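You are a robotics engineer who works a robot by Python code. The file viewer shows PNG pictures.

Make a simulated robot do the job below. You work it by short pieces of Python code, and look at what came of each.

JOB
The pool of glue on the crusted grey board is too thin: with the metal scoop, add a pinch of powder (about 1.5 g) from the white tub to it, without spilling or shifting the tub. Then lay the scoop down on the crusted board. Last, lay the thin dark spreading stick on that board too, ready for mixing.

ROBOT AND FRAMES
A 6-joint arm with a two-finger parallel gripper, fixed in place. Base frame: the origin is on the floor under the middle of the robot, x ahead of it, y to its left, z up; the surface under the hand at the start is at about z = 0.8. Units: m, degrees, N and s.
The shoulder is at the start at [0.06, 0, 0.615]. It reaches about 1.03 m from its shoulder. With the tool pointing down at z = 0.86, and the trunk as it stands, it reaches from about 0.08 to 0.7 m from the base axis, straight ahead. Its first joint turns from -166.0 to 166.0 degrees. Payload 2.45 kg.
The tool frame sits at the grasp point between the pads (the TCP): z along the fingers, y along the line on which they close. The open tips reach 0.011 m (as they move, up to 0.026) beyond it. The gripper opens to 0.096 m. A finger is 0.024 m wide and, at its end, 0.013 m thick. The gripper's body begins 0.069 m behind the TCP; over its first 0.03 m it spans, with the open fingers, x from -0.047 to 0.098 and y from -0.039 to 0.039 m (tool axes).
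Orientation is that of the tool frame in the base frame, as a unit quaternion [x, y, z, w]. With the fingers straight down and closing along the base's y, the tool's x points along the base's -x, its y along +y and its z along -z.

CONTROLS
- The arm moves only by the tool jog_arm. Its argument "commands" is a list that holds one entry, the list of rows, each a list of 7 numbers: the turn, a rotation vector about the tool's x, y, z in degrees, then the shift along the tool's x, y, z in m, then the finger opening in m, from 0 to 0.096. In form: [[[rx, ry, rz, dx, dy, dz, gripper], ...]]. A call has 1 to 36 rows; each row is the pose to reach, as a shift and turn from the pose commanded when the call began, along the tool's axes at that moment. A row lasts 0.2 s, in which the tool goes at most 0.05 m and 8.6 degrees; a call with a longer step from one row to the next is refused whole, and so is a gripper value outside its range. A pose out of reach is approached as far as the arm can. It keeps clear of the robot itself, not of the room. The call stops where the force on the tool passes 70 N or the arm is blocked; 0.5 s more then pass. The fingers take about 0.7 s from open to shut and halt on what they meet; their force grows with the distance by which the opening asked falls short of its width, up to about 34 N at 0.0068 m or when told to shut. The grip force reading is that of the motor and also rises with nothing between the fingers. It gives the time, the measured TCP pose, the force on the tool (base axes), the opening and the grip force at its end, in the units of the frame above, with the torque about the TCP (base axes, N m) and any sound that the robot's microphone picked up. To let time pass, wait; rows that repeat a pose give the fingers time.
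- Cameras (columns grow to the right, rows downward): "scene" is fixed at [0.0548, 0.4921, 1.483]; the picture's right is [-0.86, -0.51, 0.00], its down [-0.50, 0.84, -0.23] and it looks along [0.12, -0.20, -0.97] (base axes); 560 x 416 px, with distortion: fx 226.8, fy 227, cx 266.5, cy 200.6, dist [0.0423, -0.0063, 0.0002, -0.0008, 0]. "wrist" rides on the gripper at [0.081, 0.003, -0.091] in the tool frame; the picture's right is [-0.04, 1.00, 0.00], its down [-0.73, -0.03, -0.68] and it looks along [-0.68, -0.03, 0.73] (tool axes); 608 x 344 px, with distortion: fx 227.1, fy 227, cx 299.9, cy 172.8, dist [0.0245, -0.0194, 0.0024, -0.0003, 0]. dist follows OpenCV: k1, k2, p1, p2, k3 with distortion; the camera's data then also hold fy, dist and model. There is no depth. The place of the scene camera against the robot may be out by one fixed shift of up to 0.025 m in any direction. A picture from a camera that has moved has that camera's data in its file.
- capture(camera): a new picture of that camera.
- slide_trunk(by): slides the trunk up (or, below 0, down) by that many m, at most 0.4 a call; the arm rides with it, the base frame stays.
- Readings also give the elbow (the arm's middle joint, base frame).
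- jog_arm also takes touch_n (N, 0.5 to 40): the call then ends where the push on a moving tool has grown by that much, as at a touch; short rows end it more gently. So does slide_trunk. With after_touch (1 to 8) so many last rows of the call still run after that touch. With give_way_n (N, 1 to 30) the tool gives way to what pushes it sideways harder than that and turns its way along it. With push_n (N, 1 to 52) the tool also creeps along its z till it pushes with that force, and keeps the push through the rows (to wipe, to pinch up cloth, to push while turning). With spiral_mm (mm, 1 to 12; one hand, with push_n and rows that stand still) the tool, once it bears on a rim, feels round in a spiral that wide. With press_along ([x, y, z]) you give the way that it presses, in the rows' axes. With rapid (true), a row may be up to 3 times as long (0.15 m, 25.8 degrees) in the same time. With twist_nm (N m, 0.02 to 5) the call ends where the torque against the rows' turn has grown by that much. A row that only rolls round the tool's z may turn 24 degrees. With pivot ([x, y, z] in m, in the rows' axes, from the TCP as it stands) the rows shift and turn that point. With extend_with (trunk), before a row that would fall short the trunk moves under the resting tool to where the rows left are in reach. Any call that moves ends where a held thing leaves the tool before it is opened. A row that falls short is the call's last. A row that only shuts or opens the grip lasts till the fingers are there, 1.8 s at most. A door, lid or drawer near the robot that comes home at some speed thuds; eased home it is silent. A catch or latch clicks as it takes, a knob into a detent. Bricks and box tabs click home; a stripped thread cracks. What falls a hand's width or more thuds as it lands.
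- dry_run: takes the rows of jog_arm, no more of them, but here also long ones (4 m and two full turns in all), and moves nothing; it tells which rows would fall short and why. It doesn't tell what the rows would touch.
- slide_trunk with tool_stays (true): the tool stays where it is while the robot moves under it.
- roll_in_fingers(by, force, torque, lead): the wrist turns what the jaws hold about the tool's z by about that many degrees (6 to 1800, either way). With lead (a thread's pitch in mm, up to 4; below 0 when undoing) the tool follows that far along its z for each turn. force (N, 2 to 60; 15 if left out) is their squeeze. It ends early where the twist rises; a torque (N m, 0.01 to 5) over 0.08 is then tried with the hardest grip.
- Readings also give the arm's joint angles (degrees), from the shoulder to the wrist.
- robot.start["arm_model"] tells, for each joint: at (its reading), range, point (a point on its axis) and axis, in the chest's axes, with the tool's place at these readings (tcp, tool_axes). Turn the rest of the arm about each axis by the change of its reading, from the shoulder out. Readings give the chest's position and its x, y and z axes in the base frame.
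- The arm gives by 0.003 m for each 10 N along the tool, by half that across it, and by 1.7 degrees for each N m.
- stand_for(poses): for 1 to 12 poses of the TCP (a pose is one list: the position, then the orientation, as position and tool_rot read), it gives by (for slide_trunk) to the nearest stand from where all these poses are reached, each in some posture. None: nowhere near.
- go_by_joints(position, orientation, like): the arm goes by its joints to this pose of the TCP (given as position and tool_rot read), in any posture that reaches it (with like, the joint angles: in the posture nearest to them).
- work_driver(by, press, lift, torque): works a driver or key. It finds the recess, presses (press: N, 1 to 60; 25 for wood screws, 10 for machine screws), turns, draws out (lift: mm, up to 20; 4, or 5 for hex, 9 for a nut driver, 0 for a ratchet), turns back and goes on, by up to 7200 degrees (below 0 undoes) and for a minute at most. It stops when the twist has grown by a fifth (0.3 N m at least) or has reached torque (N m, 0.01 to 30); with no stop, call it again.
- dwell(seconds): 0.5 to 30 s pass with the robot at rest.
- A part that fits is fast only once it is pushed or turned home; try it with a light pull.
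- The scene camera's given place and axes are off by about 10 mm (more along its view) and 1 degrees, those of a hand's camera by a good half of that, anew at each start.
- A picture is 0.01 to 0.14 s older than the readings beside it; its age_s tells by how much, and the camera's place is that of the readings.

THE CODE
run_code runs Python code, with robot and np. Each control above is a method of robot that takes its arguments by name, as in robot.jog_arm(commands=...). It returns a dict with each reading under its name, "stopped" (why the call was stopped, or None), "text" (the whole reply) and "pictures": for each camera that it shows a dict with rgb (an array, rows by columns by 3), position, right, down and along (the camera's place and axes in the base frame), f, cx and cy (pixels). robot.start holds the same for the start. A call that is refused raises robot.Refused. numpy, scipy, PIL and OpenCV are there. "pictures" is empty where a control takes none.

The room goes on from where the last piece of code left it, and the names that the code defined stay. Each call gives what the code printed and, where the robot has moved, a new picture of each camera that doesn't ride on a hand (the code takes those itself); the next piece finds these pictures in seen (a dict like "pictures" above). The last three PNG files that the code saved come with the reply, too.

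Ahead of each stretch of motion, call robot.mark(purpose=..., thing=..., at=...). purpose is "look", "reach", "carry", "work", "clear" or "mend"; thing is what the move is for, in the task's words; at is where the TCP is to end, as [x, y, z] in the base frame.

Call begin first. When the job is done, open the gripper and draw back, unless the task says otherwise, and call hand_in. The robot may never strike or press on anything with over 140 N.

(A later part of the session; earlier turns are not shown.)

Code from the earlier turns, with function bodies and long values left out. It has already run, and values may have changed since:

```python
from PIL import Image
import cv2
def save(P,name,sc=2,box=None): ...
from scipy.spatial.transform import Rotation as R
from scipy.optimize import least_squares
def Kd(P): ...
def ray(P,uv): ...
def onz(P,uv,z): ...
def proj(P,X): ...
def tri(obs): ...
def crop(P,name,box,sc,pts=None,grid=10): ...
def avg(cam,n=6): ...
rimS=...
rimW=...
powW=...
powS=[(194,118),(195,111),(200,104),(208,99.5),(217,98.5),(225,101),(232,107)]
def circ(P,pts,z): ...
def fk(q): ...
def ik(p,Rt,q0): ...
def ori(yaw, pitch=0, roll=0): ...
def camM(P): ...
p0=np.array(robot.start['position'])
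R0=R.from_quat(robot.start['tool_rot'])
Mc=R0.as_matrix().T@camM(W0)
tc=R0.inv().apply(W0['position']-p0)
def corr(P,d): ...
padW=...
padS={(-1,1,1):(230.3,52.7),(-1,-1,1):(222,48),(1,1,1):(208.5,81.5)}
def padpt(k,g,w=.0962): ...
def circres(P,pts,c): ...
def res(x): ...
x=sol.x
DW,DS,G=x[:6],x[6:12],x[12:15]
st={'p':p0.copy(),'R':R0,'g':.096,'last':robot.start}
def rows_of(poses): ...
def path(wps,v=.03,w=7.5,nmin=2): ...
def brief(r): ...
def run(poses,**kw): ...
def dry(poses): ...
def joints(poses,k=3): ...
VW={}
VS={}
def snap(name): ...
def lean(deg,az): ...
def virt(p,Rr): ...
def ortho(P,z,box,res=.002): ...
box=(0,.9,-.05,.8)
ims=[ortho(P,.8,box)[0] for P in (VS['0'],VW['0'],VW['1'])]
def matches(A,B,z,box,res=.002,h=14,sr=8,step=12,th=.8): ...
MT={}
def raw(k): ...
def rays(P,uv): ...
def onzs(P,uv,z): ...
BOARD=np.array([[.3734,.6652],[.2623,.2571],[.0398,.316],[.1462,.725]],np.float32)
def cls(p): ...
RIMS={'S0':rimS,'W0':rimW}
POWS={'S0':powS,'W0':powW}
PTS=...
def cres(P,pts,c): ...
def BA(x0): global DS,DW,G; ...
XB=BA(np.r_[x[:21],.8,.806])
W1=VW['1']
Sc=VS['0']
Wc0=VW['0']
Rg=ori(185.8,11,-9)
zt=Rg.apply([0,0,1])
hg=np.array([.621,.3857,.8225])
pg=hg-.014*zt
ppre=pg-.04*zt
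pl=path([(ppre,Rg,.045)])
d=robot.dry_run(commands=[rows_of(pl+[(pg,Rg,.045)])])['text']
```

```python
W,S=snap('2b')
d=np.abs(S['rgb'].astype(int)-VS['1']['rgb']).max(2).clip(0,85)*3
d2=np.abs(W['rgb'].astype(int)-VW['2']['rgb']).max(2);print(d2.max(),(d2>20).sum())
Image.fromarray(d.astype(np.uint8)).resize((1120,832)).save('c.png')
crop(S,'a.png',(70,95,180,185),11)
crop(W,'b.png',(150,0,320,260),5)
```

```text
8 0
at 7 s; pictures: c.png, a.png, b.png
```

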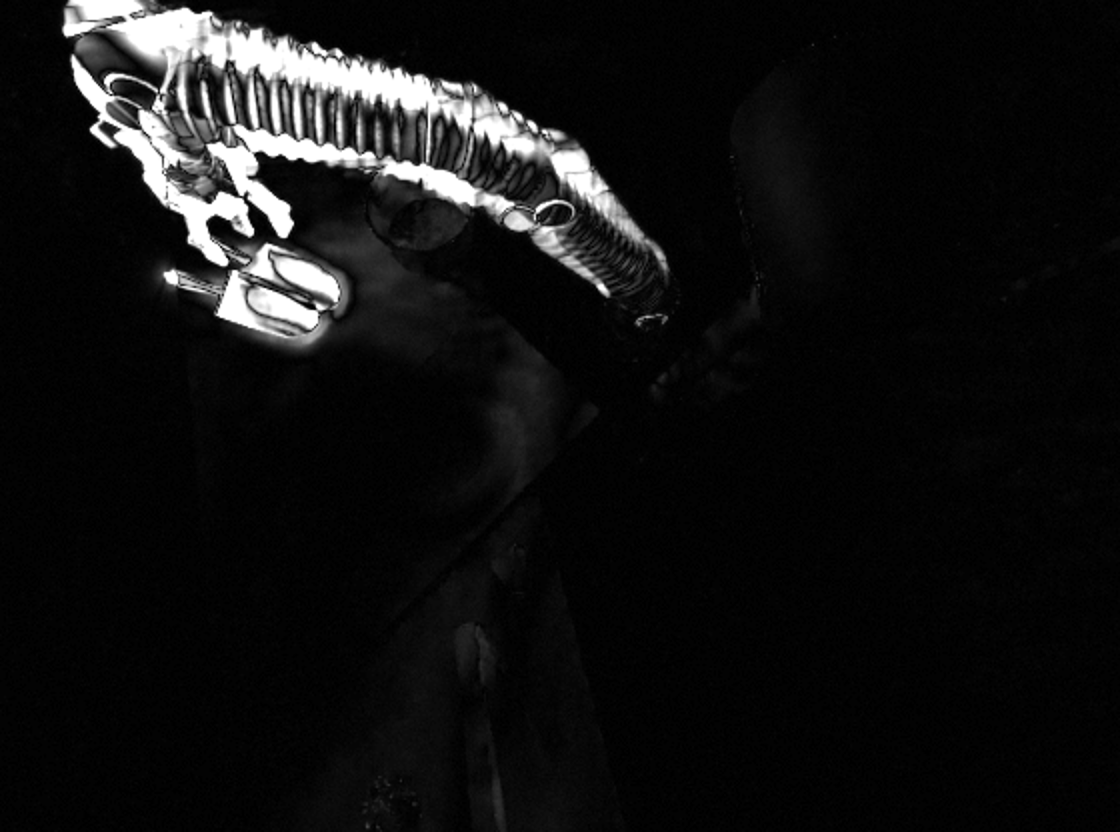

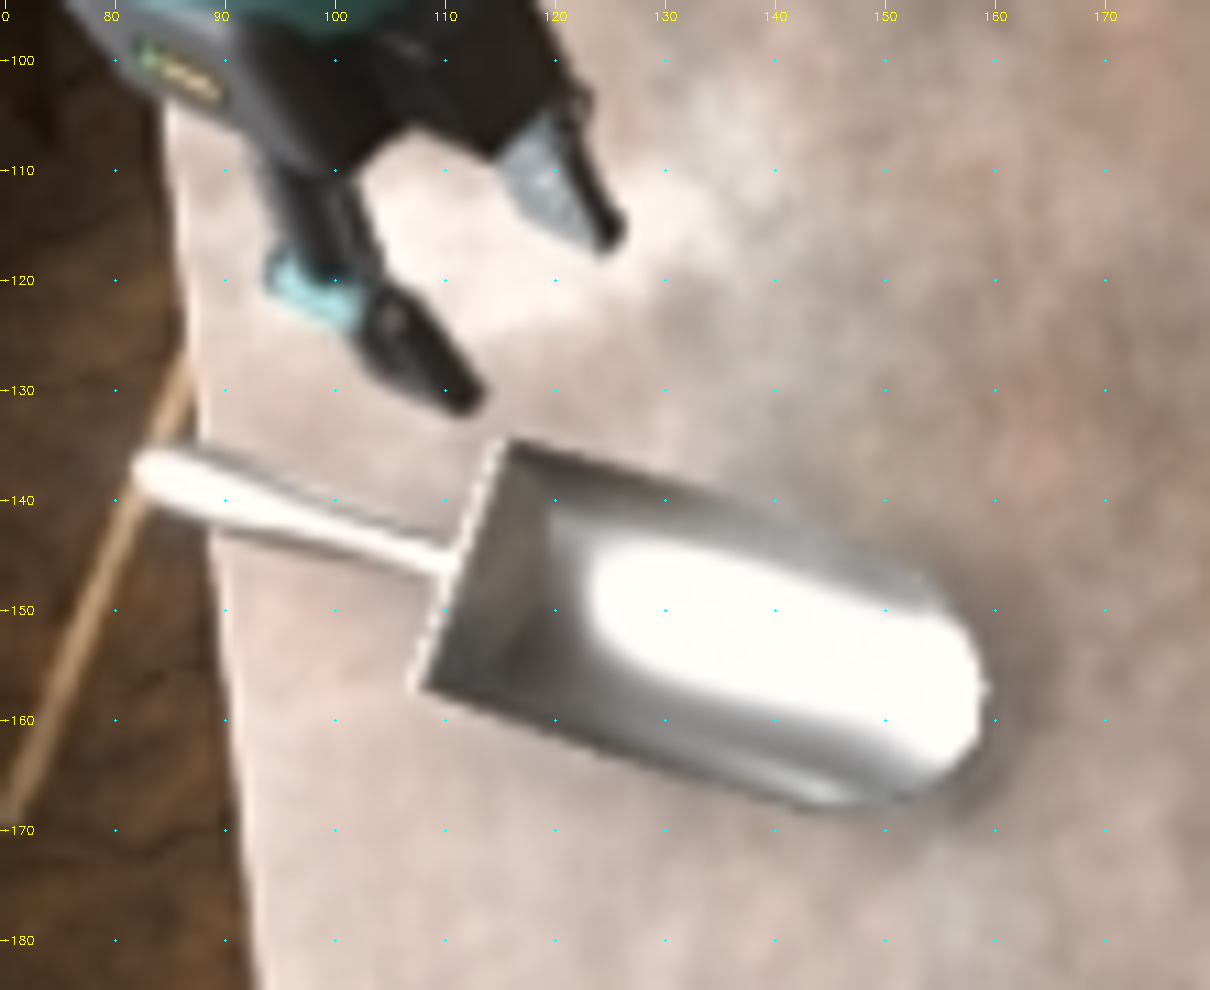

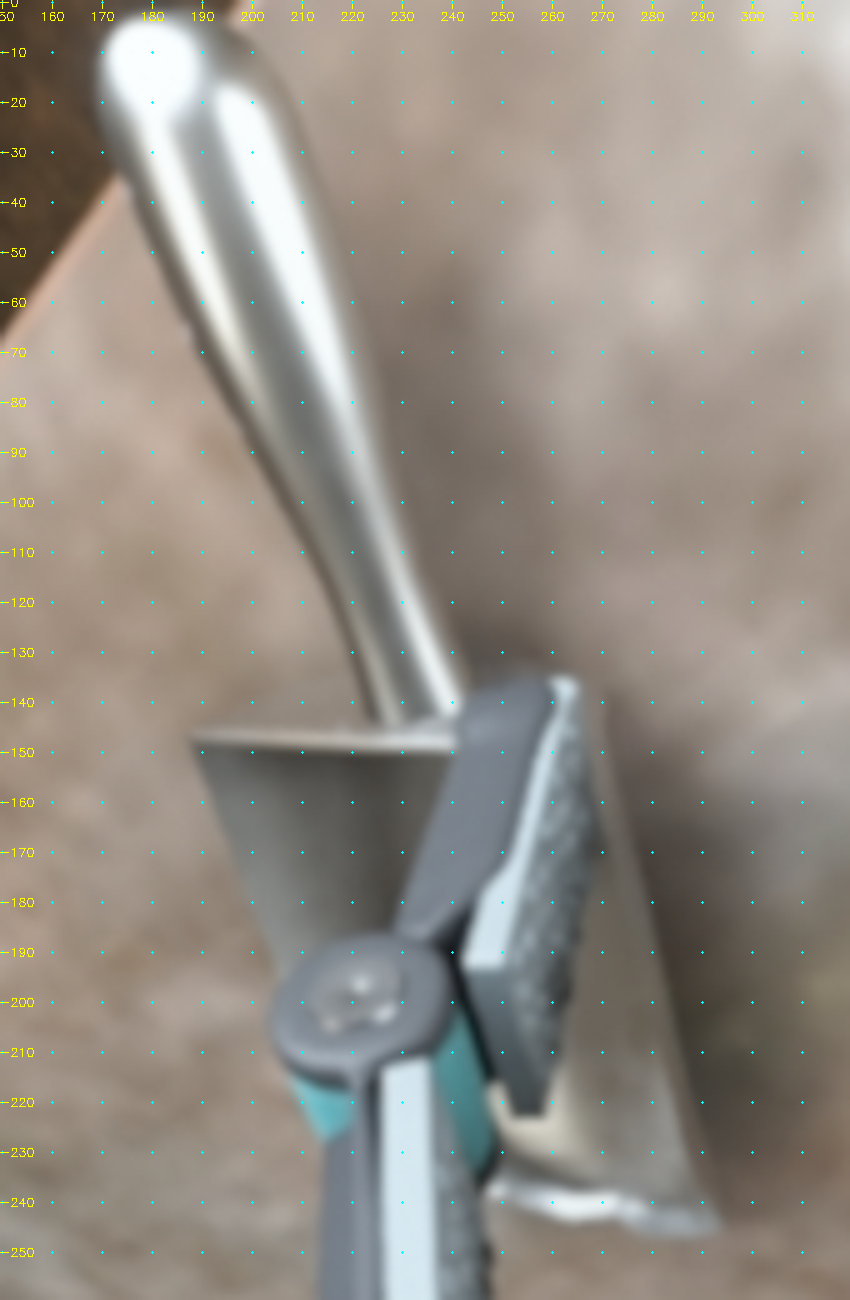

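```python
def V(k): return (VS if k[0]=='S' else VW)[k[1:]]
def addm(a,b,z=.798):
    MT[(a,b)]=matches(V(a),V(b),z,box,th=.88);print(a,b,len(MT[(a,b)]))
for a in ('S0','W0','W1'): addm(a,'W2')
PTS['b1']={'S0':(130.8,252.5),'W2':(99.5,254)}
PTS['bc2n']={'S2':(107,157),'W2':(187.3,147)}
XB=BA(XB)
W=VW['2'];S=VS['2']
print('hend',tri([(S,(85.5,137.8)),(W,(188.5,21))]))
for z in (.815,.82,.825,.83):
    print(z,onzs(W,[(188.5,21),(204,60),(218,100),(229.5,130),(234,143)],z)[:,:2].ravel(),onzs(S,[(85.5,137.8),(95,141),(103,144),(110,146.2)],z)[:,:2].ravel())
for z in (.83,.835,.84): 
    b=onz(S,(115.5,134.5),z);print(b,np.linalg.norm(b-XB[-3:]),proj(W,b))
```

```text
S0 W2 64
W0 W2 7
W1 W2 38
rms 0.7518905312234809 
dw [-0.0047 -0.0024 -0.0004 -0.0066  0.0051 -0.0033] [0.0003 0.0017 0.0019 0.0007 0.0008 0.001 ] 
ds [-0.0076  0.0062  0.0253  0.0102  0.0225  0.0062] [0.0014 0.0011 0.0023 0.0011 0.0017 0.0013] 
g [ 0.0119  0.0041 -0.0396] 
rim [0.4056 0.2004 0.8946 0.0772] [0.0009 0.0005 0.0029 0.0006] pow [0.8196 0.0642] [0.0062 0.0024] 
z [0.8065 0.8119] [0.0025 0.0025]
stickA [0.7246 0.2482 0.815 ]
stickB [0.7093 0.2631 0.8136]
stickC [0.454  0.046  0.8103]
bc1 [0.5981 0.3455 0.8316]
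bc2 [0.5911 0.414  0.8447]
b4 [0.1482 0.7213 0.8119]
b1 [0.3744 0.6607 0.8117]
bc2n [0.5875 0.4753 0.8329]
[-0.6  0.1 -1.1 -1.1  2.8  0.1  2.2  1.8 -3.8 -0.2 -2.5  0.2 -8.6  0.2 -8.4  0.5  0.2 -1.1  0.1 -0.6  0.4 -0.8]
hend (array([0.6721, 0.4576, 0.8362]), [0.0008, 0.0008])
0.815 [0.671  0.4695 0.6489 0.4622 0.6222 0.455  0.599  0.4479 0.5878 0.4449] [0.6937 0.4569 0.6641 0.4511 0.6385 0.447  0.617  0.4423]
0.82 [0.6712 0.4665 0.6498 0.4594 0.6239 0.4525 0.6014 0.4455 0.5905 0.4426] [0.6888 0.4572 0.6594 0.4514 0.634  0.4473 0.6127 0.4427]
0.825 [0.6714 0.4635 0.6506 0.4566 0.6256 0.4499 0.6037 0.4432 0.5932 0.4403] [0.6839 0.4575 0.6547 0.4518 0.6295 0.4477 0.6084 0.4431]
0.83 [0.6715 0.4605 0.6515 0.4539 0.6272 0.4473 0.6061 0.4408 0.5959 0.4381] [0.679  0.4578 0.65   0.4521 0.6251 0.4481 0.604  0.4435]
[0.6145 0.4057 0.83  ] 0.07470992357209409 [[276.323  126.2326]]
[0.6101 0.4064 0.835 ] 0.07252068816101884 [[273.363  134.6024]]
[0.6057 0.4071 0.84  ] 0.0709006659194103 [[270.3375 143.1509]]
at 7 s; pictures: none, as the robot has not moved
```

```python
PADS={'W0':padW,'S0':padS,
 'W2':{(-1,1,1):(265.5,135.3),(1,1,1):(348.3,133),(-1,-1,1):(269.5,167),(1,-1,1):(344,165),(-1,1,0):(250.5,193),(1,1,0):(368.5,190.5),(-1,-1,0):(258.3,223),(1,-1,0):(359.5,221.5)},
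 'W1':{(-1,1,1):(232.5,144),(1,1,1):(381,140.3),(1,-1,1):(373,173),(1,1,0):(415,202),(1,-1,0):(399,235)},
 'S2':{(1,-1,1):(123.5,118),(1,1,1):(117,114.3)}}
def BA(x0,show=True):
    names=list(PTS);wv=sorted({k for pr in MT for k in pr if k[0]=='W'}|{k for k in RIMS if k[0]=='W'})
    X0=np.array([tri([(V(k),uv) for k,uv in PTS[n].items()])[0] for n in names])
    MM={}
    for k,ms in MT.items():
        ms=[m for m in ms if m[4]>.88 and cls(m[2])>=0]
        if ms: MM[k]=(np.array([m[0] for m in ms]),np.array([m[1] for m in ms]),np.array([cls(m[2]) for m in ms]))
    n0=27;n1=n0+6*len(wv)
    def cam(x,k,pv=True):
        Q=corr(raw(k),x[6:12] if k[0]=='S' else x[:6]);f=1+x[25 if k[0]=='S' else 26];Q['f']*=f;Q['fy']*=f
        if pv and k in wv: Q=corr(Q,x[n0+6*wv.index(k):][:6])
        return Q
    def res(x):
        dw,ds,g,rim,pw,zz,X=x[:6],x[6:12],x[12:15],x[15:19],x[19:21],x[21:23],x[n1:].reshape(-1,3)
        ext={'0':0,'1':x[23],'2':x[24]};C={}
        def c(k):
            if k not in C: C[k]=cam(x,k)
            return C[k]
        r=[]
        for k,pd in PADS.items():
            v=V(k);r.append(((proj(cam(x,k,False),v['pt']+v['Rt'].apply(np.array([padpt(j,g,v['width']) for j in pd])+[0,0,ext[k[1:]]]))-list(pd.values()))/.7).ravel())
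        for n,Xi in zip(names,X):
            for k,uv in PTS[n].items(): r.append(proj(c(k),Xi)[0]-uv)
        for k,pts in RIMS.items(): r.append(cres(c(k),pts,rim))
        for k,pts in POWS.items(): r.append(cres(c(k),pts,np.r_[rim[:2],pw])/3)
        for (a,b),(ua,ub,cl) in MM.items(): r.append((onzs(c(a),ua,zz[cl])-onzs(c(b),ub,zz[cl]))[:,:2].ravel()/.001)
        r=np.concatenate(r);r=np.sign(r)*np.sqrt(2*(np.sqrt(1+r*r)-1))
        return np.concatenate([r,dw[:3]/.005,dw[3:]/.01,ds[:3]/.018,ds[3:]/.017,[(g[0]-.0115)/.001,(g[1]-.011)/.001],x[25:27]/.005,(x[n0:n1].reshape(-1,6)/[.0007,.0007,.0007,.002,.002,.002]).ravel()])
    sol=least_squares(res,np.r_[x0[:23],.006,.012,0,0,np.zeros(n1-n0),X0.ravel()],x_scale=.01,diff_step=None,max_nfev=25);x=sol.x
    sd=np.sqrt(np.diag(np.linalg.inv(sol.jac.T@sol.jac)))
    print('rms',np.sqrt(np.mean(sol.fun**2)),'\ndw',x[:6],sd[:6],'\nds',x[6:12],sd[6:12],'\ng',x[12:15],'ext,f',x[23:27],'\nrim',x[15:19],sd[15:19],'pow',x[19:21],sd[19:21],'\nz',x[21:23],sd[21:23]);print(wv,'\n',x[n0:n1].reshape(-1,6))
    global DW,DS,G,PX,FS,FW
    PX=dict(zip(names,x[n1:].reshape(-1,3)));print(PX)
    if show: print(sol.fun[:52].round(1))
    DW,DS,G,FS,FW=x[:6],x[6:12],x[12:15],1+x[25],1+x[26]
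    for Vv,t in ((VW,'W'),(VS,'S')):
        for k in Vv:
            Q=cam(x,t+k)
            for f in ('position','right','down','along','f','fy'): Vv[k][f]=Q[f]
    return x
XB=BA(XB)
W=VW['2'];S=VS['2']
print('hend',tri([(S,(85.5,137.8)),(W,(188.5,21))]))
for z in (.815,.82,.825,.83):
    print(z,onzs(W,[(188.5,21),(204,60),(218,100),(229.5,130),(234,143)],z)[:,:2].ravel(),onzs(S,[(85.5,137.8),(95,141),(103,144),(110,146.2)],z)[:,:2].ravel())
for z in (.83,.835,.84): 
    b=onz(S,(115.5,134.5),z);print(b,np.linalg.norm(b-PX['bc2n']),proj(W,b))
```

```text
rms 0.5200237604461524 
dw [-0.0057 -0.0062  0.0071 -0.0053  0.0083 -0.0071] [0.0003 0.0007 0.0008 0.0016 0.0021 0.0018] 
ds [-0.0048  0.0074  0.0288  0.0095  0.0208 -0.0006] [0.0018 0.0016 0.0035 0.0018 0.002  0.0024] 
g [ 0.0115  0.0102 -0.0327] ext,f [ 0.007   0.0141  0.002  -0.0031] 
rim [0.4071 0.2005 0.8864 0.0773] [0.001  0.0006 0.0019 0.0007] pow [0.8109 0.0645] [0.0058 0.0024] 
z [0.798  0.8032] [0.0013 0.0013]
['W0', 'W1', 'W2'] 
 [[ 0.0003 -0.0002  0.     -0.0007  0.0016 -0.0013]
 [ 0.0015  0.     -0.0004 -0.001   0.0007 -0.001 ]
 [ 0.0004 -0.0009 -0.0012  0.0005 -0.0003 -0.0003]]
{'stickA': array([0.7266, 0.2508, 0.8066]), 'stickB': array([0.7112, 0.2656, 0.8052]), 'stickC': array([0.4562, 0.0462, 0.8024]), 'bc1': array([0.599 , 0.3476, 0.8234]), 'bc2': array([0.5915, 0.4162, 0.8364]), 'b4': array([0.1444, 0.7222, 0.8031]), 'b1': array([0.3725, 0.663 , 0.8031]), 'bc2n': array([0.5875, 0.4775, 0.8245])}
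[-1.  -0.6 -1.6 -1.7  1.3 -0.5  0.5  0.8  0.8 -0.   1.3 -0.3 -1.4  0.6 -1.9  0.3  0.4 -1.   0.8 -0.5  0.4 -1.  -1.   0.4  0.4  0.6  0.2 -0.7  0.5
 -0.4  2.4 -0.6 -2.8 -0.3  2.5  1.5 -2.2  1.3 -0.4 -0.3  1.5 -0.4  1.2 -1.3 -2.6  1.2 -2.2  0.4  1.1  0.7 -0.5  0.4]
hend (array([0.6728, 0.4605, 0.8276]), [0.001, 0.001])
0.815 [0.6719 0.467  0.6508 0.4599 0.6254 0.4529 0.6032 0.446  0.5926 0.443 ] [0.6862 0.4606 0.6568 0.4546 0.6315 0.4504 0.6102 0.4456]
0.82 [0.6721 0.464  0.6517 0.4571 0.627  0.4504 0.6056 0.4436 0.5953 0.4408] [0.6813 0.4608 0.6522 0.4549 0.627  0.4507 0.6059 0.4459]
0.825 [0.6722 0.461  0.6525 0.4544 0.6287 0.4478 0.608  0.4413 0.598  0.4385] [0.6763 0.4611 0.6475 0.4552 0.6225 0.4511 0.6016 0.4463]
0.83 [0.6724 0.458  0.6533 0.4516 0.6303 0.4452 0.6103 0.4389 0.6007 0.4363] [0.6714 0.4614 0.6428 0.4556 0.618  0.4514 0.5972 0.4467]
[0.6078 0.4093 0.83  ] 0.0714219357120514 [[270.5534 139.7772]]
[0.6034 0.41   0.835 ] 0.07019889004668715 [[267.5077 148.3657]]
[0.599  0.4106 0.84  ] 0.06960204170945139 [[264.3912 157.1458]]
at 7 s; pictures: none, as the robot has not moved
```

```python
def snap(name):
    W=avg('wrist');S=avg('scene')
    Rt=R.from_matrix(camM(W)@Mc.T);pt=np.array(W['position'])-Rt.apply(tc)
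    W=dict(corr(W,DW),raw=W,pt=pt,Rt=Rt,width=st['last']['width']);S=dict(corr(S,DS),raw=S,pt=pt,Rt=Rt,width=st['last']['width'])
    for P,f in ((W,FW),(S,FS)): P['f']*=f;P['fy']*=f
    VW[name]=W;VS[name]=S;return W,S
hg=np.array([.619,.447,.8238])
for pit in (11,14,17,20):
    for ro in (0,4,9):
        Rg=ori(194.2,pit,ro);zt=Rg.apply([0,0,1]);pg=hg-.014*zt;ppre=pg-.04*zt
        print(pit,ro,[(q.round(0),round(e,1)) for q,e in (ik(p,Rg,st['last']['joint angles']) for p in (ppre,pg))])
```

```text
11 0 [(array([ -41.,   49.,    0.,   11.,   -5.,  108., -156.]), 15.3), (array([ -40.,   51.,    0.,   11.,   -5.,  107., -156.]), 1.6)]
11 4 [(array([ -42.,   49.,    0.,   11.,   -9.,  109., -156.]), 21.1), (array([ -41.,   52.,    0.,   11.,   -9.,  108., -156.]), 6.5)]
11 9 [(array([ -44.,   49.,    0.,   11.,  -15.,  110., -156.]), 28.0), (array([ -43.,   52.,    0.,   11.,  -14.,  109., -156.]), 12.5)]
14 0 [(array([ -41.,   48.,    0.,   11.,   -7.,  107., -156.]), 5.3), (array([ -41.,   43.,    0.,   28.,   -6.,   96., -155.]), 0.0)]
14 4 [(array([ -43.,   49.,    0.,   11.,  -11.,  108., -156.]), 11.1), (array([ -42.,   47.,    0.,   21.,  -10.,  102., -155.]), 0.0)]
14 9 [(array([ -44.,   49.,    0.,   11.,  -16.,  109., -156.]), 18.1), (array([ -43.,   52.,    0.,   11.,  -15.,  108., -156.]), 4.0)]
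17 0 [(array([ -42.,   41.,    0.,   25.,   -8.,   98., -155.]), 0.0), (array([ -41.,   39.,    0.,   37.,   -8.,   89., -154.]), 0.0)]
17 4 [(array([ -43.,   49.,    0.,   11.,  -12.,  106., -155.]), 1.0), (array([ -42.,   41.,    0.,   32.,  -12.,   93., -153.]), 0.0)]
17 9 [(array([ -45.,   49.,    0.,   11.,  -17.,  108., -155.]), 8.2), (array([ -44.,   45.,    0.,   25.,  -16.,   99., -153.]), 0.0)]
20 0 [(array([ -42.,   36.,    0.,   36.,   -9.,   90., -153.]), 0.0), (array([ -42.,   36.,    0.,   43.,   -9.,   84., -153.]), 0.0)]
20 4 [(array([ -44.,   39.,    0.,   31.,  -13.,   95., -153.]), 0.0), (array([ -43.,   38.,    0.,   39.,  -13.,   87., -152.]), 0.0)]
20 9 [(array([ -45.,   45.,    0.,   20.,  -18.,  102., -153.]), 0.0), (array([ -44.,   41.,    0.,   34.,  -18.,   92., -151.]), 0.0)]
at 7 s; pictures: none, as the robot has not moved
```

```python
Rg=ori(194.2,17,1);zt=Rg.apply([0,0,1]);pg=hg-.014*zt;ppre=pg-.038*zt
pl=path([(ppre,Rg,.045)],v=.022)
d=robot.dry_run(commands=[rows_of(pl+[(pg,Rg,.045)])])['text'];print(d,ppre)
if 'every row is in reach' in d:
    robot.mark(purpose='reach',thing='metal scoop',at=pg.tolist())
    r=run(pl);W,S=snap('3')
    pts=proj(W,[[.6034,.41,.835],[.5875,.4775,.8245],[.6728,.4605,.8276],[.5975,.4415,.8225],hg])
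    crop(W,'a.png',(0,0,608,344),3,grid=50,pts=pts)
    crop(W,'b.png',(220,10,400,270),5,grid=10,pts=pts)
```

```text
every row is in reach [0.604  0.4442 0.8735]
time_s: 8.6
position: [0.6011, 0.4439, 0.8762]
tool_rot: [0.982, 0.12, 0.146, -0.01]
force: [-0.4, 0.0, -0.3]
moment: [-0.01, -0.01, 0.05]
width: 0.0468
gripper_force: 0.1
joint angles: [-42.0, 42.1, 0.0, 24.2, -8.6, 99.1, -154.4]
elbow: [0.2922, 0.2068, 0.8956]
joints allow a turn about the tool's z of: [320.0, -10.0]
the forearm leant on something, up to 63 N
trunk travel left (down, up): [-0.15, 0.0]
chest position: [0.0003, 0.0007, 0.6136]
chest axes: [[1.0, 0.0002, -0.0001], [-0.0002, 1.0, -0.0003], [0.0001, 0.0003, 1.0]]
hardest press of base, trunk or arm so far: 61 N
err [-0.0029 -0.0003  0.0027] [ 0.02  0.21 -0.11]
at 9 s; hardest press of base, trunk or arm so far: 61 N; pictures: scene, a.png, b.png
```

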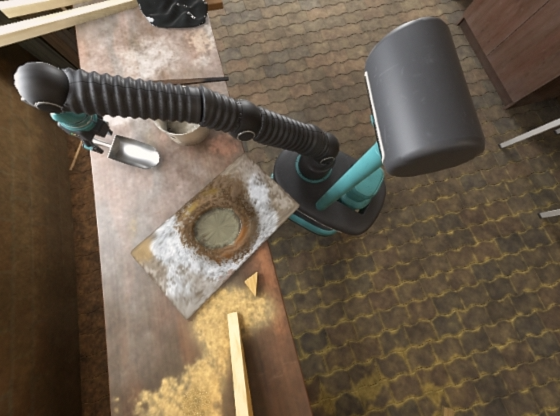

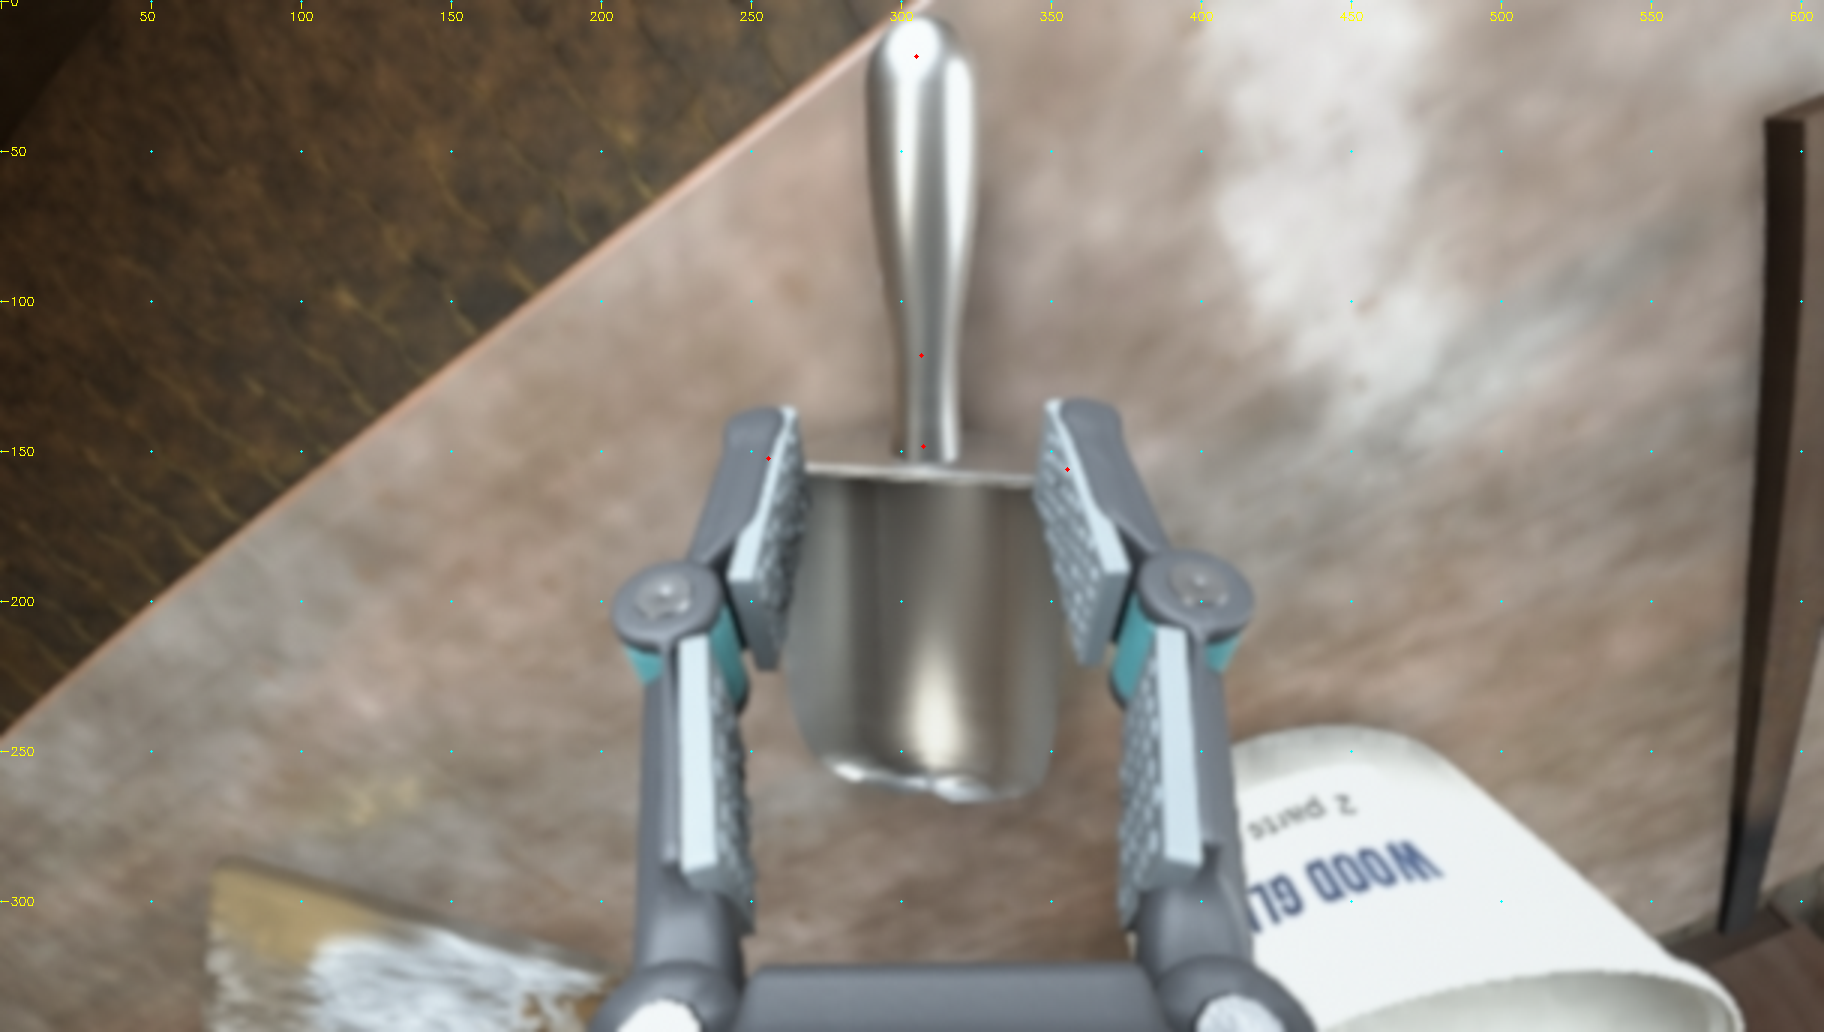

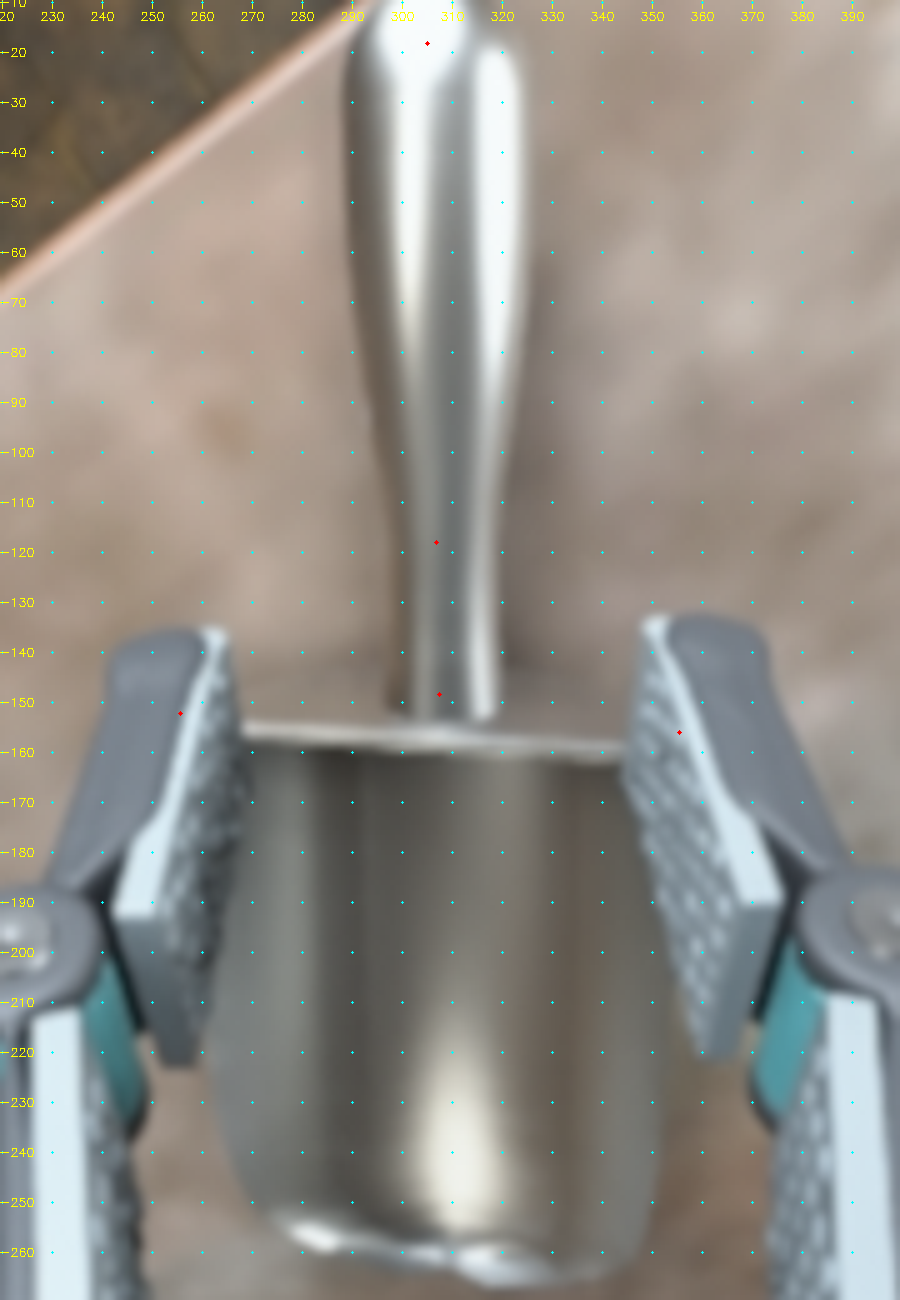

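```python
rim=XB[15:19];th=np.linspace(0,2*np.pi,72,endpoint=False)
def ring(c,z,r): return np.c_[c[0]+r*np.cos(th),c[1]+r*np.sin(th),np.full(len(th),z)]
RP=np.r_[ring(rim,rim[2],rim[3]),ring(rim,.798,.066)]
crop(VS['3'],'a.png',(160,70,260,160),7,pts=proj(VS['3'],RP));crop(VS['0'],'b.png',(160,70,260,160),7,pts=proj(VS['0'],RP))
Image.fromarray(np.hstack([np.array(Image.open(f)) for f in ('b.png','a.png')])).save('c.png')
crop(VW['3'],'a.png',(380,220,608,344),5,pts=proj(VW['3'],RP));crop(VW['2'],'b.png',(380,220,608,344),5,pts=proj(VW['2'],RP))
def armclear(q):
    p,Rr,el,wr=fk(q);Rp=ring(rim,rim[2],rim[3]);sh=np.array([.06,0,.615]);out=[]
    for a,b in ((sh,el),(el,wr)):
        t=np.clip((Rp-a)@(b-a)/((b-a)@(b-a)),0,1);out.append(np.linalg.norm(Rp-a-t[:,None]*(b-a),axis=1).min())
    return np.round(out,3),round(el[2],3)
print('now',armclear(st['last']['joint angles']),'before',armclear([-33.4,32.6,0,41,2.8,92.8,-152.6]))
for pit in (17,20,23,26):
    for ro in (0,-8,-15):
        Rg=ori(194.2,pit,ro);zt=Rg.apply([0,0,1]);pg=hg-.014*zt;ppre=pg-.03*zt
        print(pit,ro,[(q.round(0),armclear(q)) for q,e in (ik(p,Rg,st['last']['joint angles']) for p in (ppre,pg))])
```

```text
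now (array([0.042, 0.034]), np.float64(0.896)) before (array([0.087, 0.078]), np.float64(0.943))
17 0 [(array([ -41.,   40.,    0.,   29.,   -8.,   95., -154.]), (array([0.049, 0.041]), np.float64(0.905))), (array([ -41.,   39.,    0.,   37.,   -8.,   89., -154.]), (array([0.057, 0.047]), np.float64(0.913)))]
17 -8 [(array([ -38.,   35.,    0.,   39.,    0.,   87., -157.]), (array([0.076, 0.067]), np.float64(0.932))), (array([ -38.,   35.,    0.,   44.,    0.,   83., -157.]), (array([0.077, 0.064]), np.float64(0.932)))]
17 -15 [(array([ -36.,   32.,    0.,   46.,    8.,   81., -160.]), (array([0.095, 0.081]), np.float64(0.947))), (array([ -36.,   32.,    0.,   49.,    8.,   78., -161.]), (array([0.091, 0.075]), np.float64(0.944)))]
20 0 [(array([ -42.,   36.,    0.,   38.,   -9.,   88., -153.]), (array([0.078, 0.068]), np.float64(0.928))), (array([ -42.,   36.,    0.,   43.,   -9.,   84., -153.]), (array([0.078, 0.065]), np.float64(0.929)))]
20 -8 [(array([ -39.,   32.,    0.,   46.,   -1.,   81., -157.]), (array([0.1  , 0.085]), np.float64(0.947))), (array([ -39.,   32.,    0.,   49.,   -1.,   77., -157.]), (array([0.096, 0.078]), np.float64(0.945)))]
20 -15 [(array([ -36.,   29.,    0.,   51.,    7.,   76., -161.]), (array([0.115, 0.095]), np.float64(0.959))), (array([ -36.,   30.,    0.,   54.,    7.,   73., -161.]), (array([0.108, 0.086]), np.float64(0.954)))]
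23 0 [(array([ -43.,   32.,    0.,   45.,  -11.,   82., -152.]), (array([0.101, 0.086]), np.float64(0.944))), (array([ -42.,   33.,    0.,   48.,  -11.,   79., -152.]), (array([0.097, 0.079]), np.float64(0.942)))]
23 -8 [(array([ -39.,   29.,    0.,   51.,   -2.,   76., -156.]), (array([0.12 , 0.099]), np.float64(0.959))), (array([ -39.,   30.,    0.,   54.,   -2.,   72., -156.]), (array([0.112, 0.089]), np.float64(0.955)))]
23 -15 [(array([ -37.,   26.,    0.,   56.,    6.,   71., -161.]), (array([0.133, 0.106]), np.float64(0.969))), (array([ -37.,   28.,    0.,   58.,    6.,   68., -161.]), (array([0.123, 0.094]), np.float64(0.963)))]
26 0 [(array([ -43.,   30.,    0.,   50.,  -13.,   77., -151.]), (array([0.12, 0.1 ]), np.float64(0.956))), (array([ -43.,   31.,    0.,   53.,  -13.,   74., -151.]), (array([0.113, 0.089]), np.float64(0.952)))]
26 -8 [(array([ -40.,   26.,    0.,   56.,   -4.,   71., -156.]), (array([0.137, 0.11 ]), np.float64(0.969))), (array([ -40.,   28.,    0.,   58.,   -4.,   68., -156.]), (array([0.127, 0.097]), np.float64(0.964)))]
26 -15 [(array([ -37.,   24.,    0.,   60.,    5.,   66., -161.]), (array([0.149, 0.115]), np.float64(0.978))), (array([ -37.,   26.,    0.,   62.,    5.,   63., -161.]), (array([0.137, 0.101]), np.float64(0.971)))]
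at 9 s; hardest press of base, trunk or arm so far: 61 N; pictures: c.png, a.png, b.png
```

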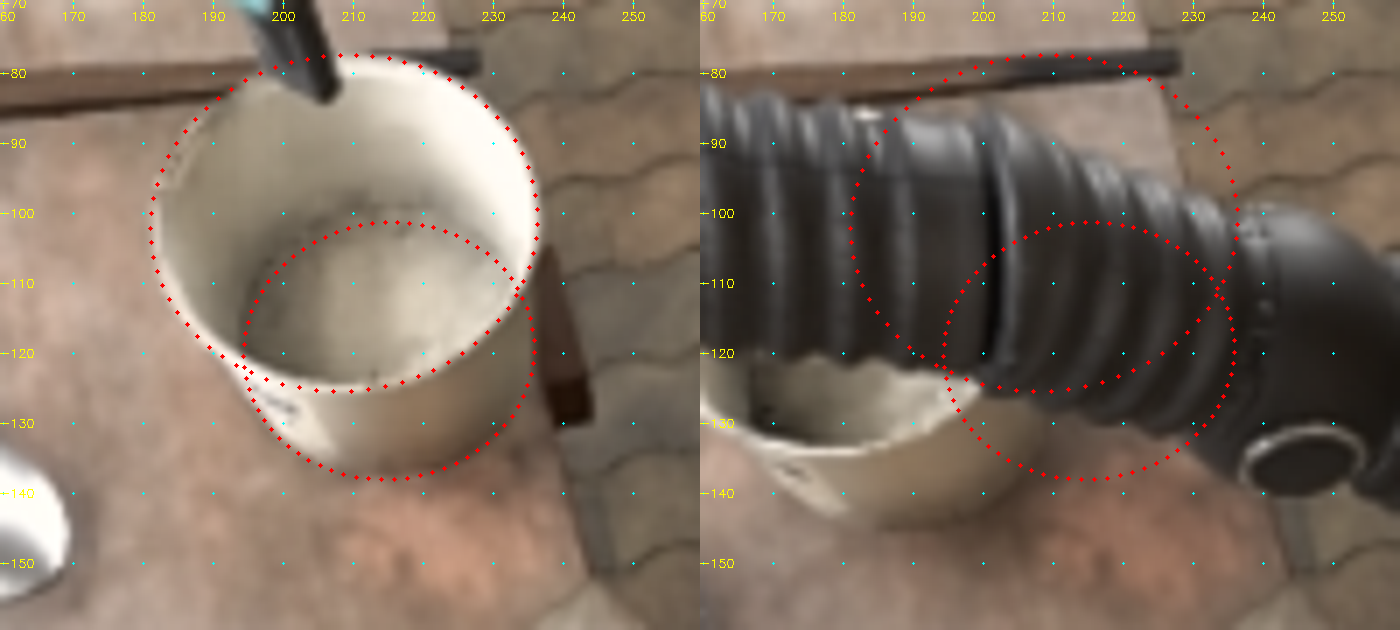

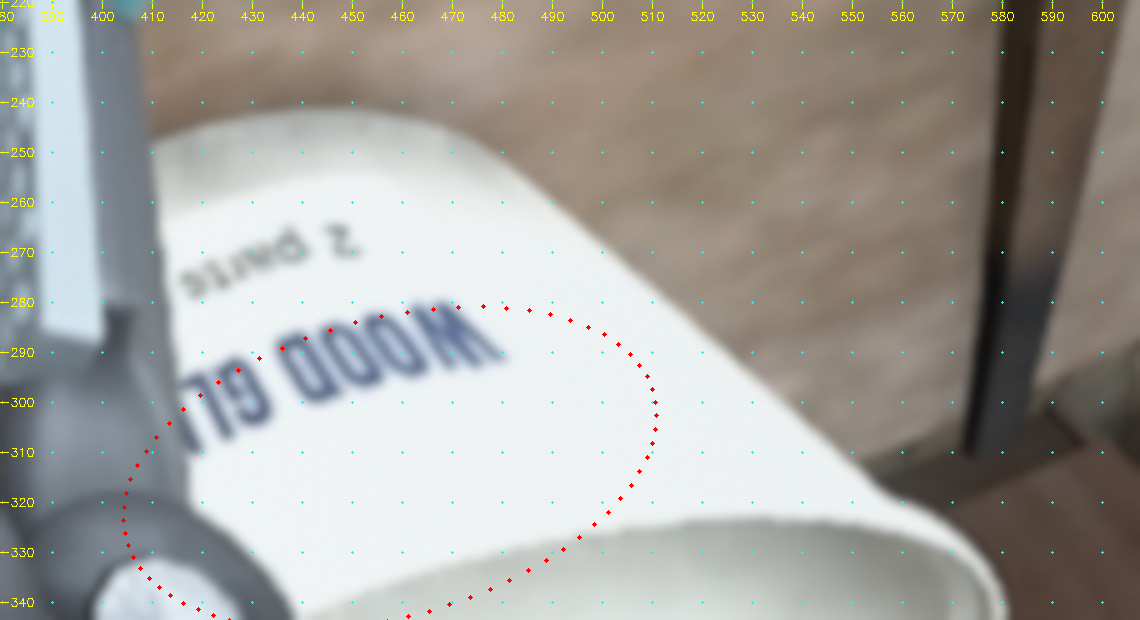

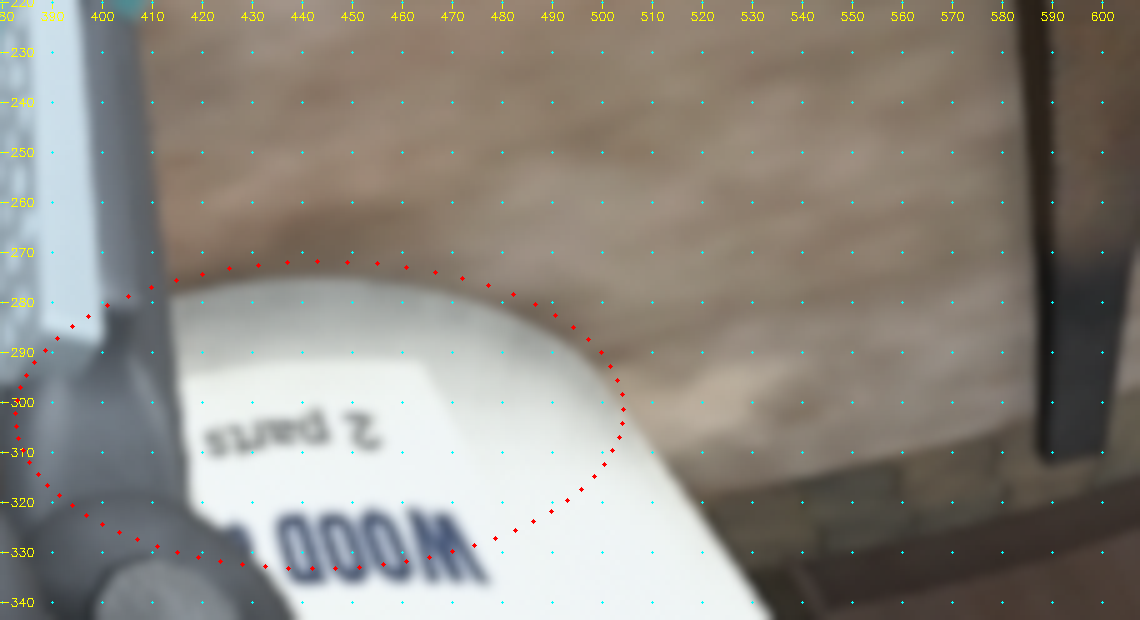

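```python
TUB0=XB[15:19].copy()
crop(VS['3'],'a.png',(140,75,220,155),12)
rimW3=[(558,318.5),(568,324),(576,331),(581,341)]
inW3=[(445,343),(470,334),(500,327),(530,323.3),(555,325)]
botW3=[(412,247),(430,242.5),(445,241),(460,243),(474,247)]
botW2=[(415,278.5),(430,276),(445,275.3),(460,276.5),(480,282),(494,290)]
W3=VW['3'];S3=VS['3']
X=onzs(VW['2'],botW2,.799);rb=np.linalg.norm(X[:,:2]-TUB0[:2],axis=1);print('bottom r',rb)
rimS3=[(160,126),(165,130.5),(172,133.3),(180,134.5),(190,132),(198,127.5)]
f=least_squares(lambda c:np.r_[cres(W3,botW3,np.r_[c,.799,rb.mean()]),cres(W3,rimW3,np.r_[c,TUB0[2:]]),cres(W3,inW3,np.r_[c,TUB0[2],TUB0[3]-.005]),cres(S3,rimS3,np.r_[c,TUB0[2:]])],[.45,.26]);print(f.x,f.fun.round(1),f.x-TUB0[:2])
f2=least_squares(lambda c:cres(S3,rimS3,np.r_[c,TUB0[2:]]),[.45,.26]);print(f2.x)
f3=least_squares(lambda c:cres(W3,botW3,np.r_[c,.799,rb.mean()]),[.45,.26]);print(f3.x)
rim=np.r_[f.x,TUB0[2:]]
print('now',armclear(st['last']['joint angles']))
RP=np.r_[ring(rim,rim[2],rim[3]),ring(rim,.799,rb.mean())]
crop(S3,'a.png',(140,75,220,155),12,pts=proj(S3,RP));crop(W3,'b.png',(380,220,608,344),5,pts=proj(W3,RP))
```

```text
bottom r [0.0626 0.0617 0.0615 0.0614 0.0611 0.0618]
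[0.4588 0.2622] [ 2.8  1.8  1.6  0.7  1.2  1.2 -0.8 -1.5 -0.6 -1.6 -1.9 -1.7 -0.6 -0.1 -0.6  0.1  0.3  0.7 -0.  -0.3] [0.0517 0.0617]
[0.4584 0.2622]
[0.4604 0.2646]
now (array([0.101, 0.064]), np.float64(0.896))
at 9 s; hardest press of base, trunk or arm so far: 61 N; pictures: a.png, b.png
```

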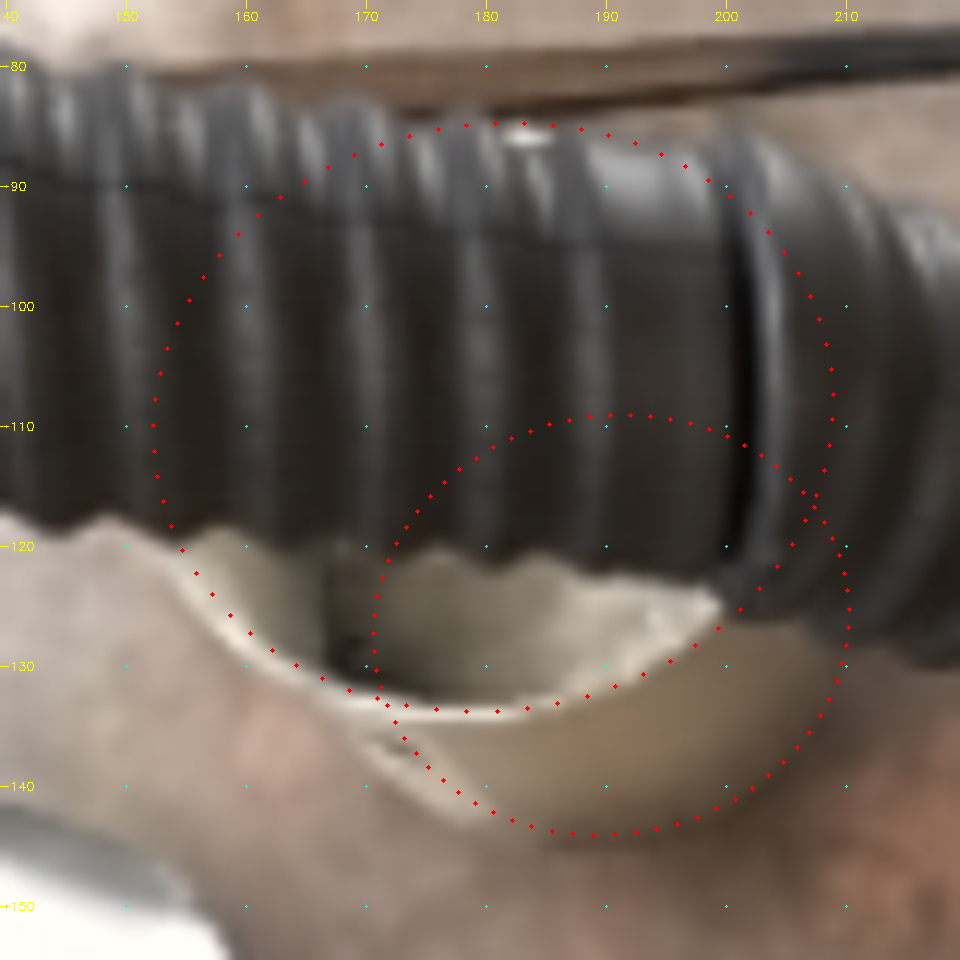

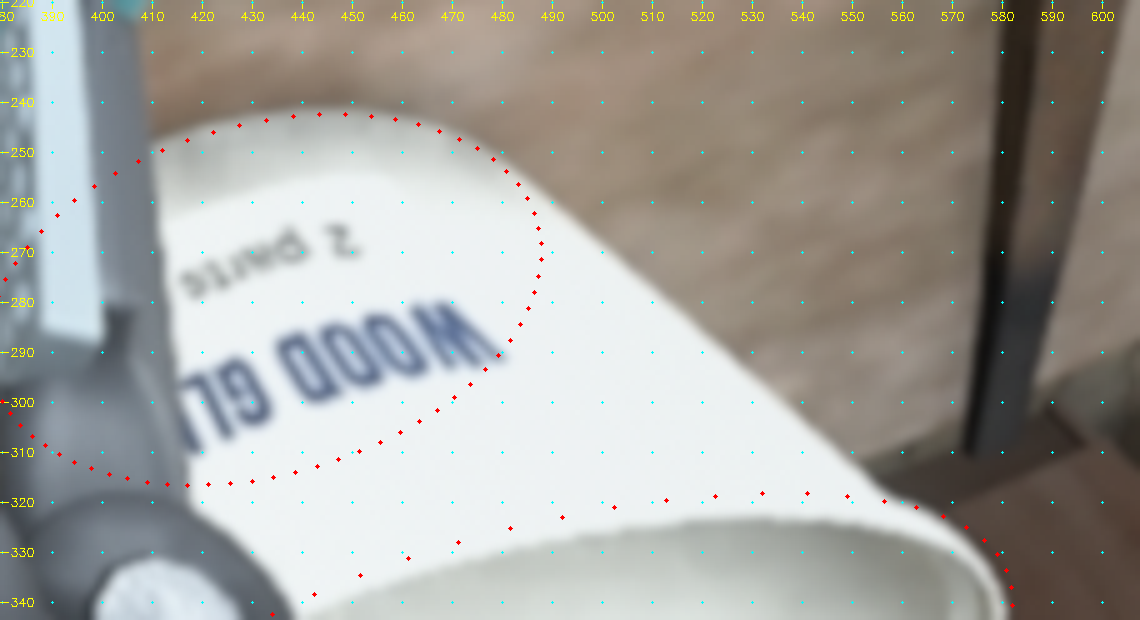

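```python
from scipy.optimize import brentq
def oncone(P,uv,c):
    o,v=ray(P,uv);ts=np.linspace(.05,1,4000);X=o+ts[:,None]*v
    g=np.linalg.norm(X[:,:2]-c[:2],axis=1)-(.0617+(X[:,2]-.799)/.087*.0138);i=np.argmax(g<0)
    return np.degrees(np.arctan2(*(X[i,:2]-c[:2])[::-1])).round(1),X[i,2].round(4)
c1=np.array([.4594,.263])
print(oncone(VW['2'],(452.5,305.5),TUB0),oncone(W3,(448,268),c1))
print(oncone(VW['2'],(477,336),TUB0),oncone(W3,(480.5,291.5),c1))
print(oncone(VW['2'],(422,308),TUB0),oncone(W3,(417.5,276.5),c1))
rim=np.r_[c1,TUB0[2:]]
def joints(poses,k=3):
    q=np.array(st['last']['joint angles'])
    for i,(p,Rr,g) in enumerate(poses):
        q,e=ik(p,Rr,q)
        if i%k==0 or i==len(poses)-1 or e>1: print(i,p.round(3),q.round(0),round(e,1),armclear(q))
Rt_=ori(180,0,8);zt=Rt_.apply([0,0,1]);print(zt)
prim=np.r_[c1+[0,.0745],.886];pgr=prim-.003*zt;ppre=pgr-.042*zt
pl=path([((.575,.42,.885),ori(192,17,2),.045),((.51,.372,.928),ori(186,8,5),.045),(ppre,Rt_,.045)],v=.022);joints(pl,1);dry(pl)
```

```text
(np.float64(23.3), np.float64(0.8344)) (np.float64(29.0), np.float64(0.8339))
(np.float64(16.4), np.float64(0.8618)) (np.float64(22.1), np.float64(0.8614))
(np.float64(46.6), np.float64(0.8335)) (np.float64(52.0), np.float64(0.8322))
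[-0.     -0.1392 -0.9903]
0 [0.597 0.438 0.876] [ -42.   39.    0.   30.   -9.   97. -154.] 0.0 (array([0.119, 0.081]), np.float64(0.912))
1 [0.582 0.426 0.882] [ -42.   34.    0.   37.  -10.   94. -152.] 0.0 (array([0.149, 0.107]), np.float64(0.935))
2 [0.567 0.413 0.89 ] [ -43.   32.    0.   41.  -10.   95. -150.] 0.0 (array([0.167, 0.123]), np.float64(0.947))
3 [0.552 0.402 0.902] [ -43.   31.    0.   40.  -10.   99. -149.] 0.0 (array([0.173, 0.132]), np.float64(0.951))
4 [0.537 0.39  0.915] [ -43.   30.    0.   38.  -10.  104. -148.] 0.0 (array([0.177, 0.14 ]), np.float64(0.954))
5 [0.521 0.379 0.925] [ -43.   29.    0.   38.  -10.  107. -147.] 0.0 (array([0.184, 0.148]), np.float64(0.958))
6 [0.504 0.369 0.929] [ -43.   27.    0.   40.   -9.  110. -145.] 0.0 (array([0.196, 0.159]), np.float64(0.965))
7 [0.486 0.358 0.93 ] [ -43.   26.    0.   43.   -8.  112. -143.] 0.0 (array([0.208, 0.167]), np.float64(0.972))
8 [0.468 0.348 0.93 ] [ -43.   24.    0.   45.   -7.  114. -141.] 0.0 (array([0.22 , 0.176]), np.float64(0.978))
9 [0.459 0.344 0.931] [ -43.   23.    0.   47.   -6.  115. -139.] 0.9 (array([0.228, 0.18 ]), np.float64(0.982))
10 every row is in reach
at 9 s; hardest press of base, trunk or arm so far: 61 N; pictures: scene
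```

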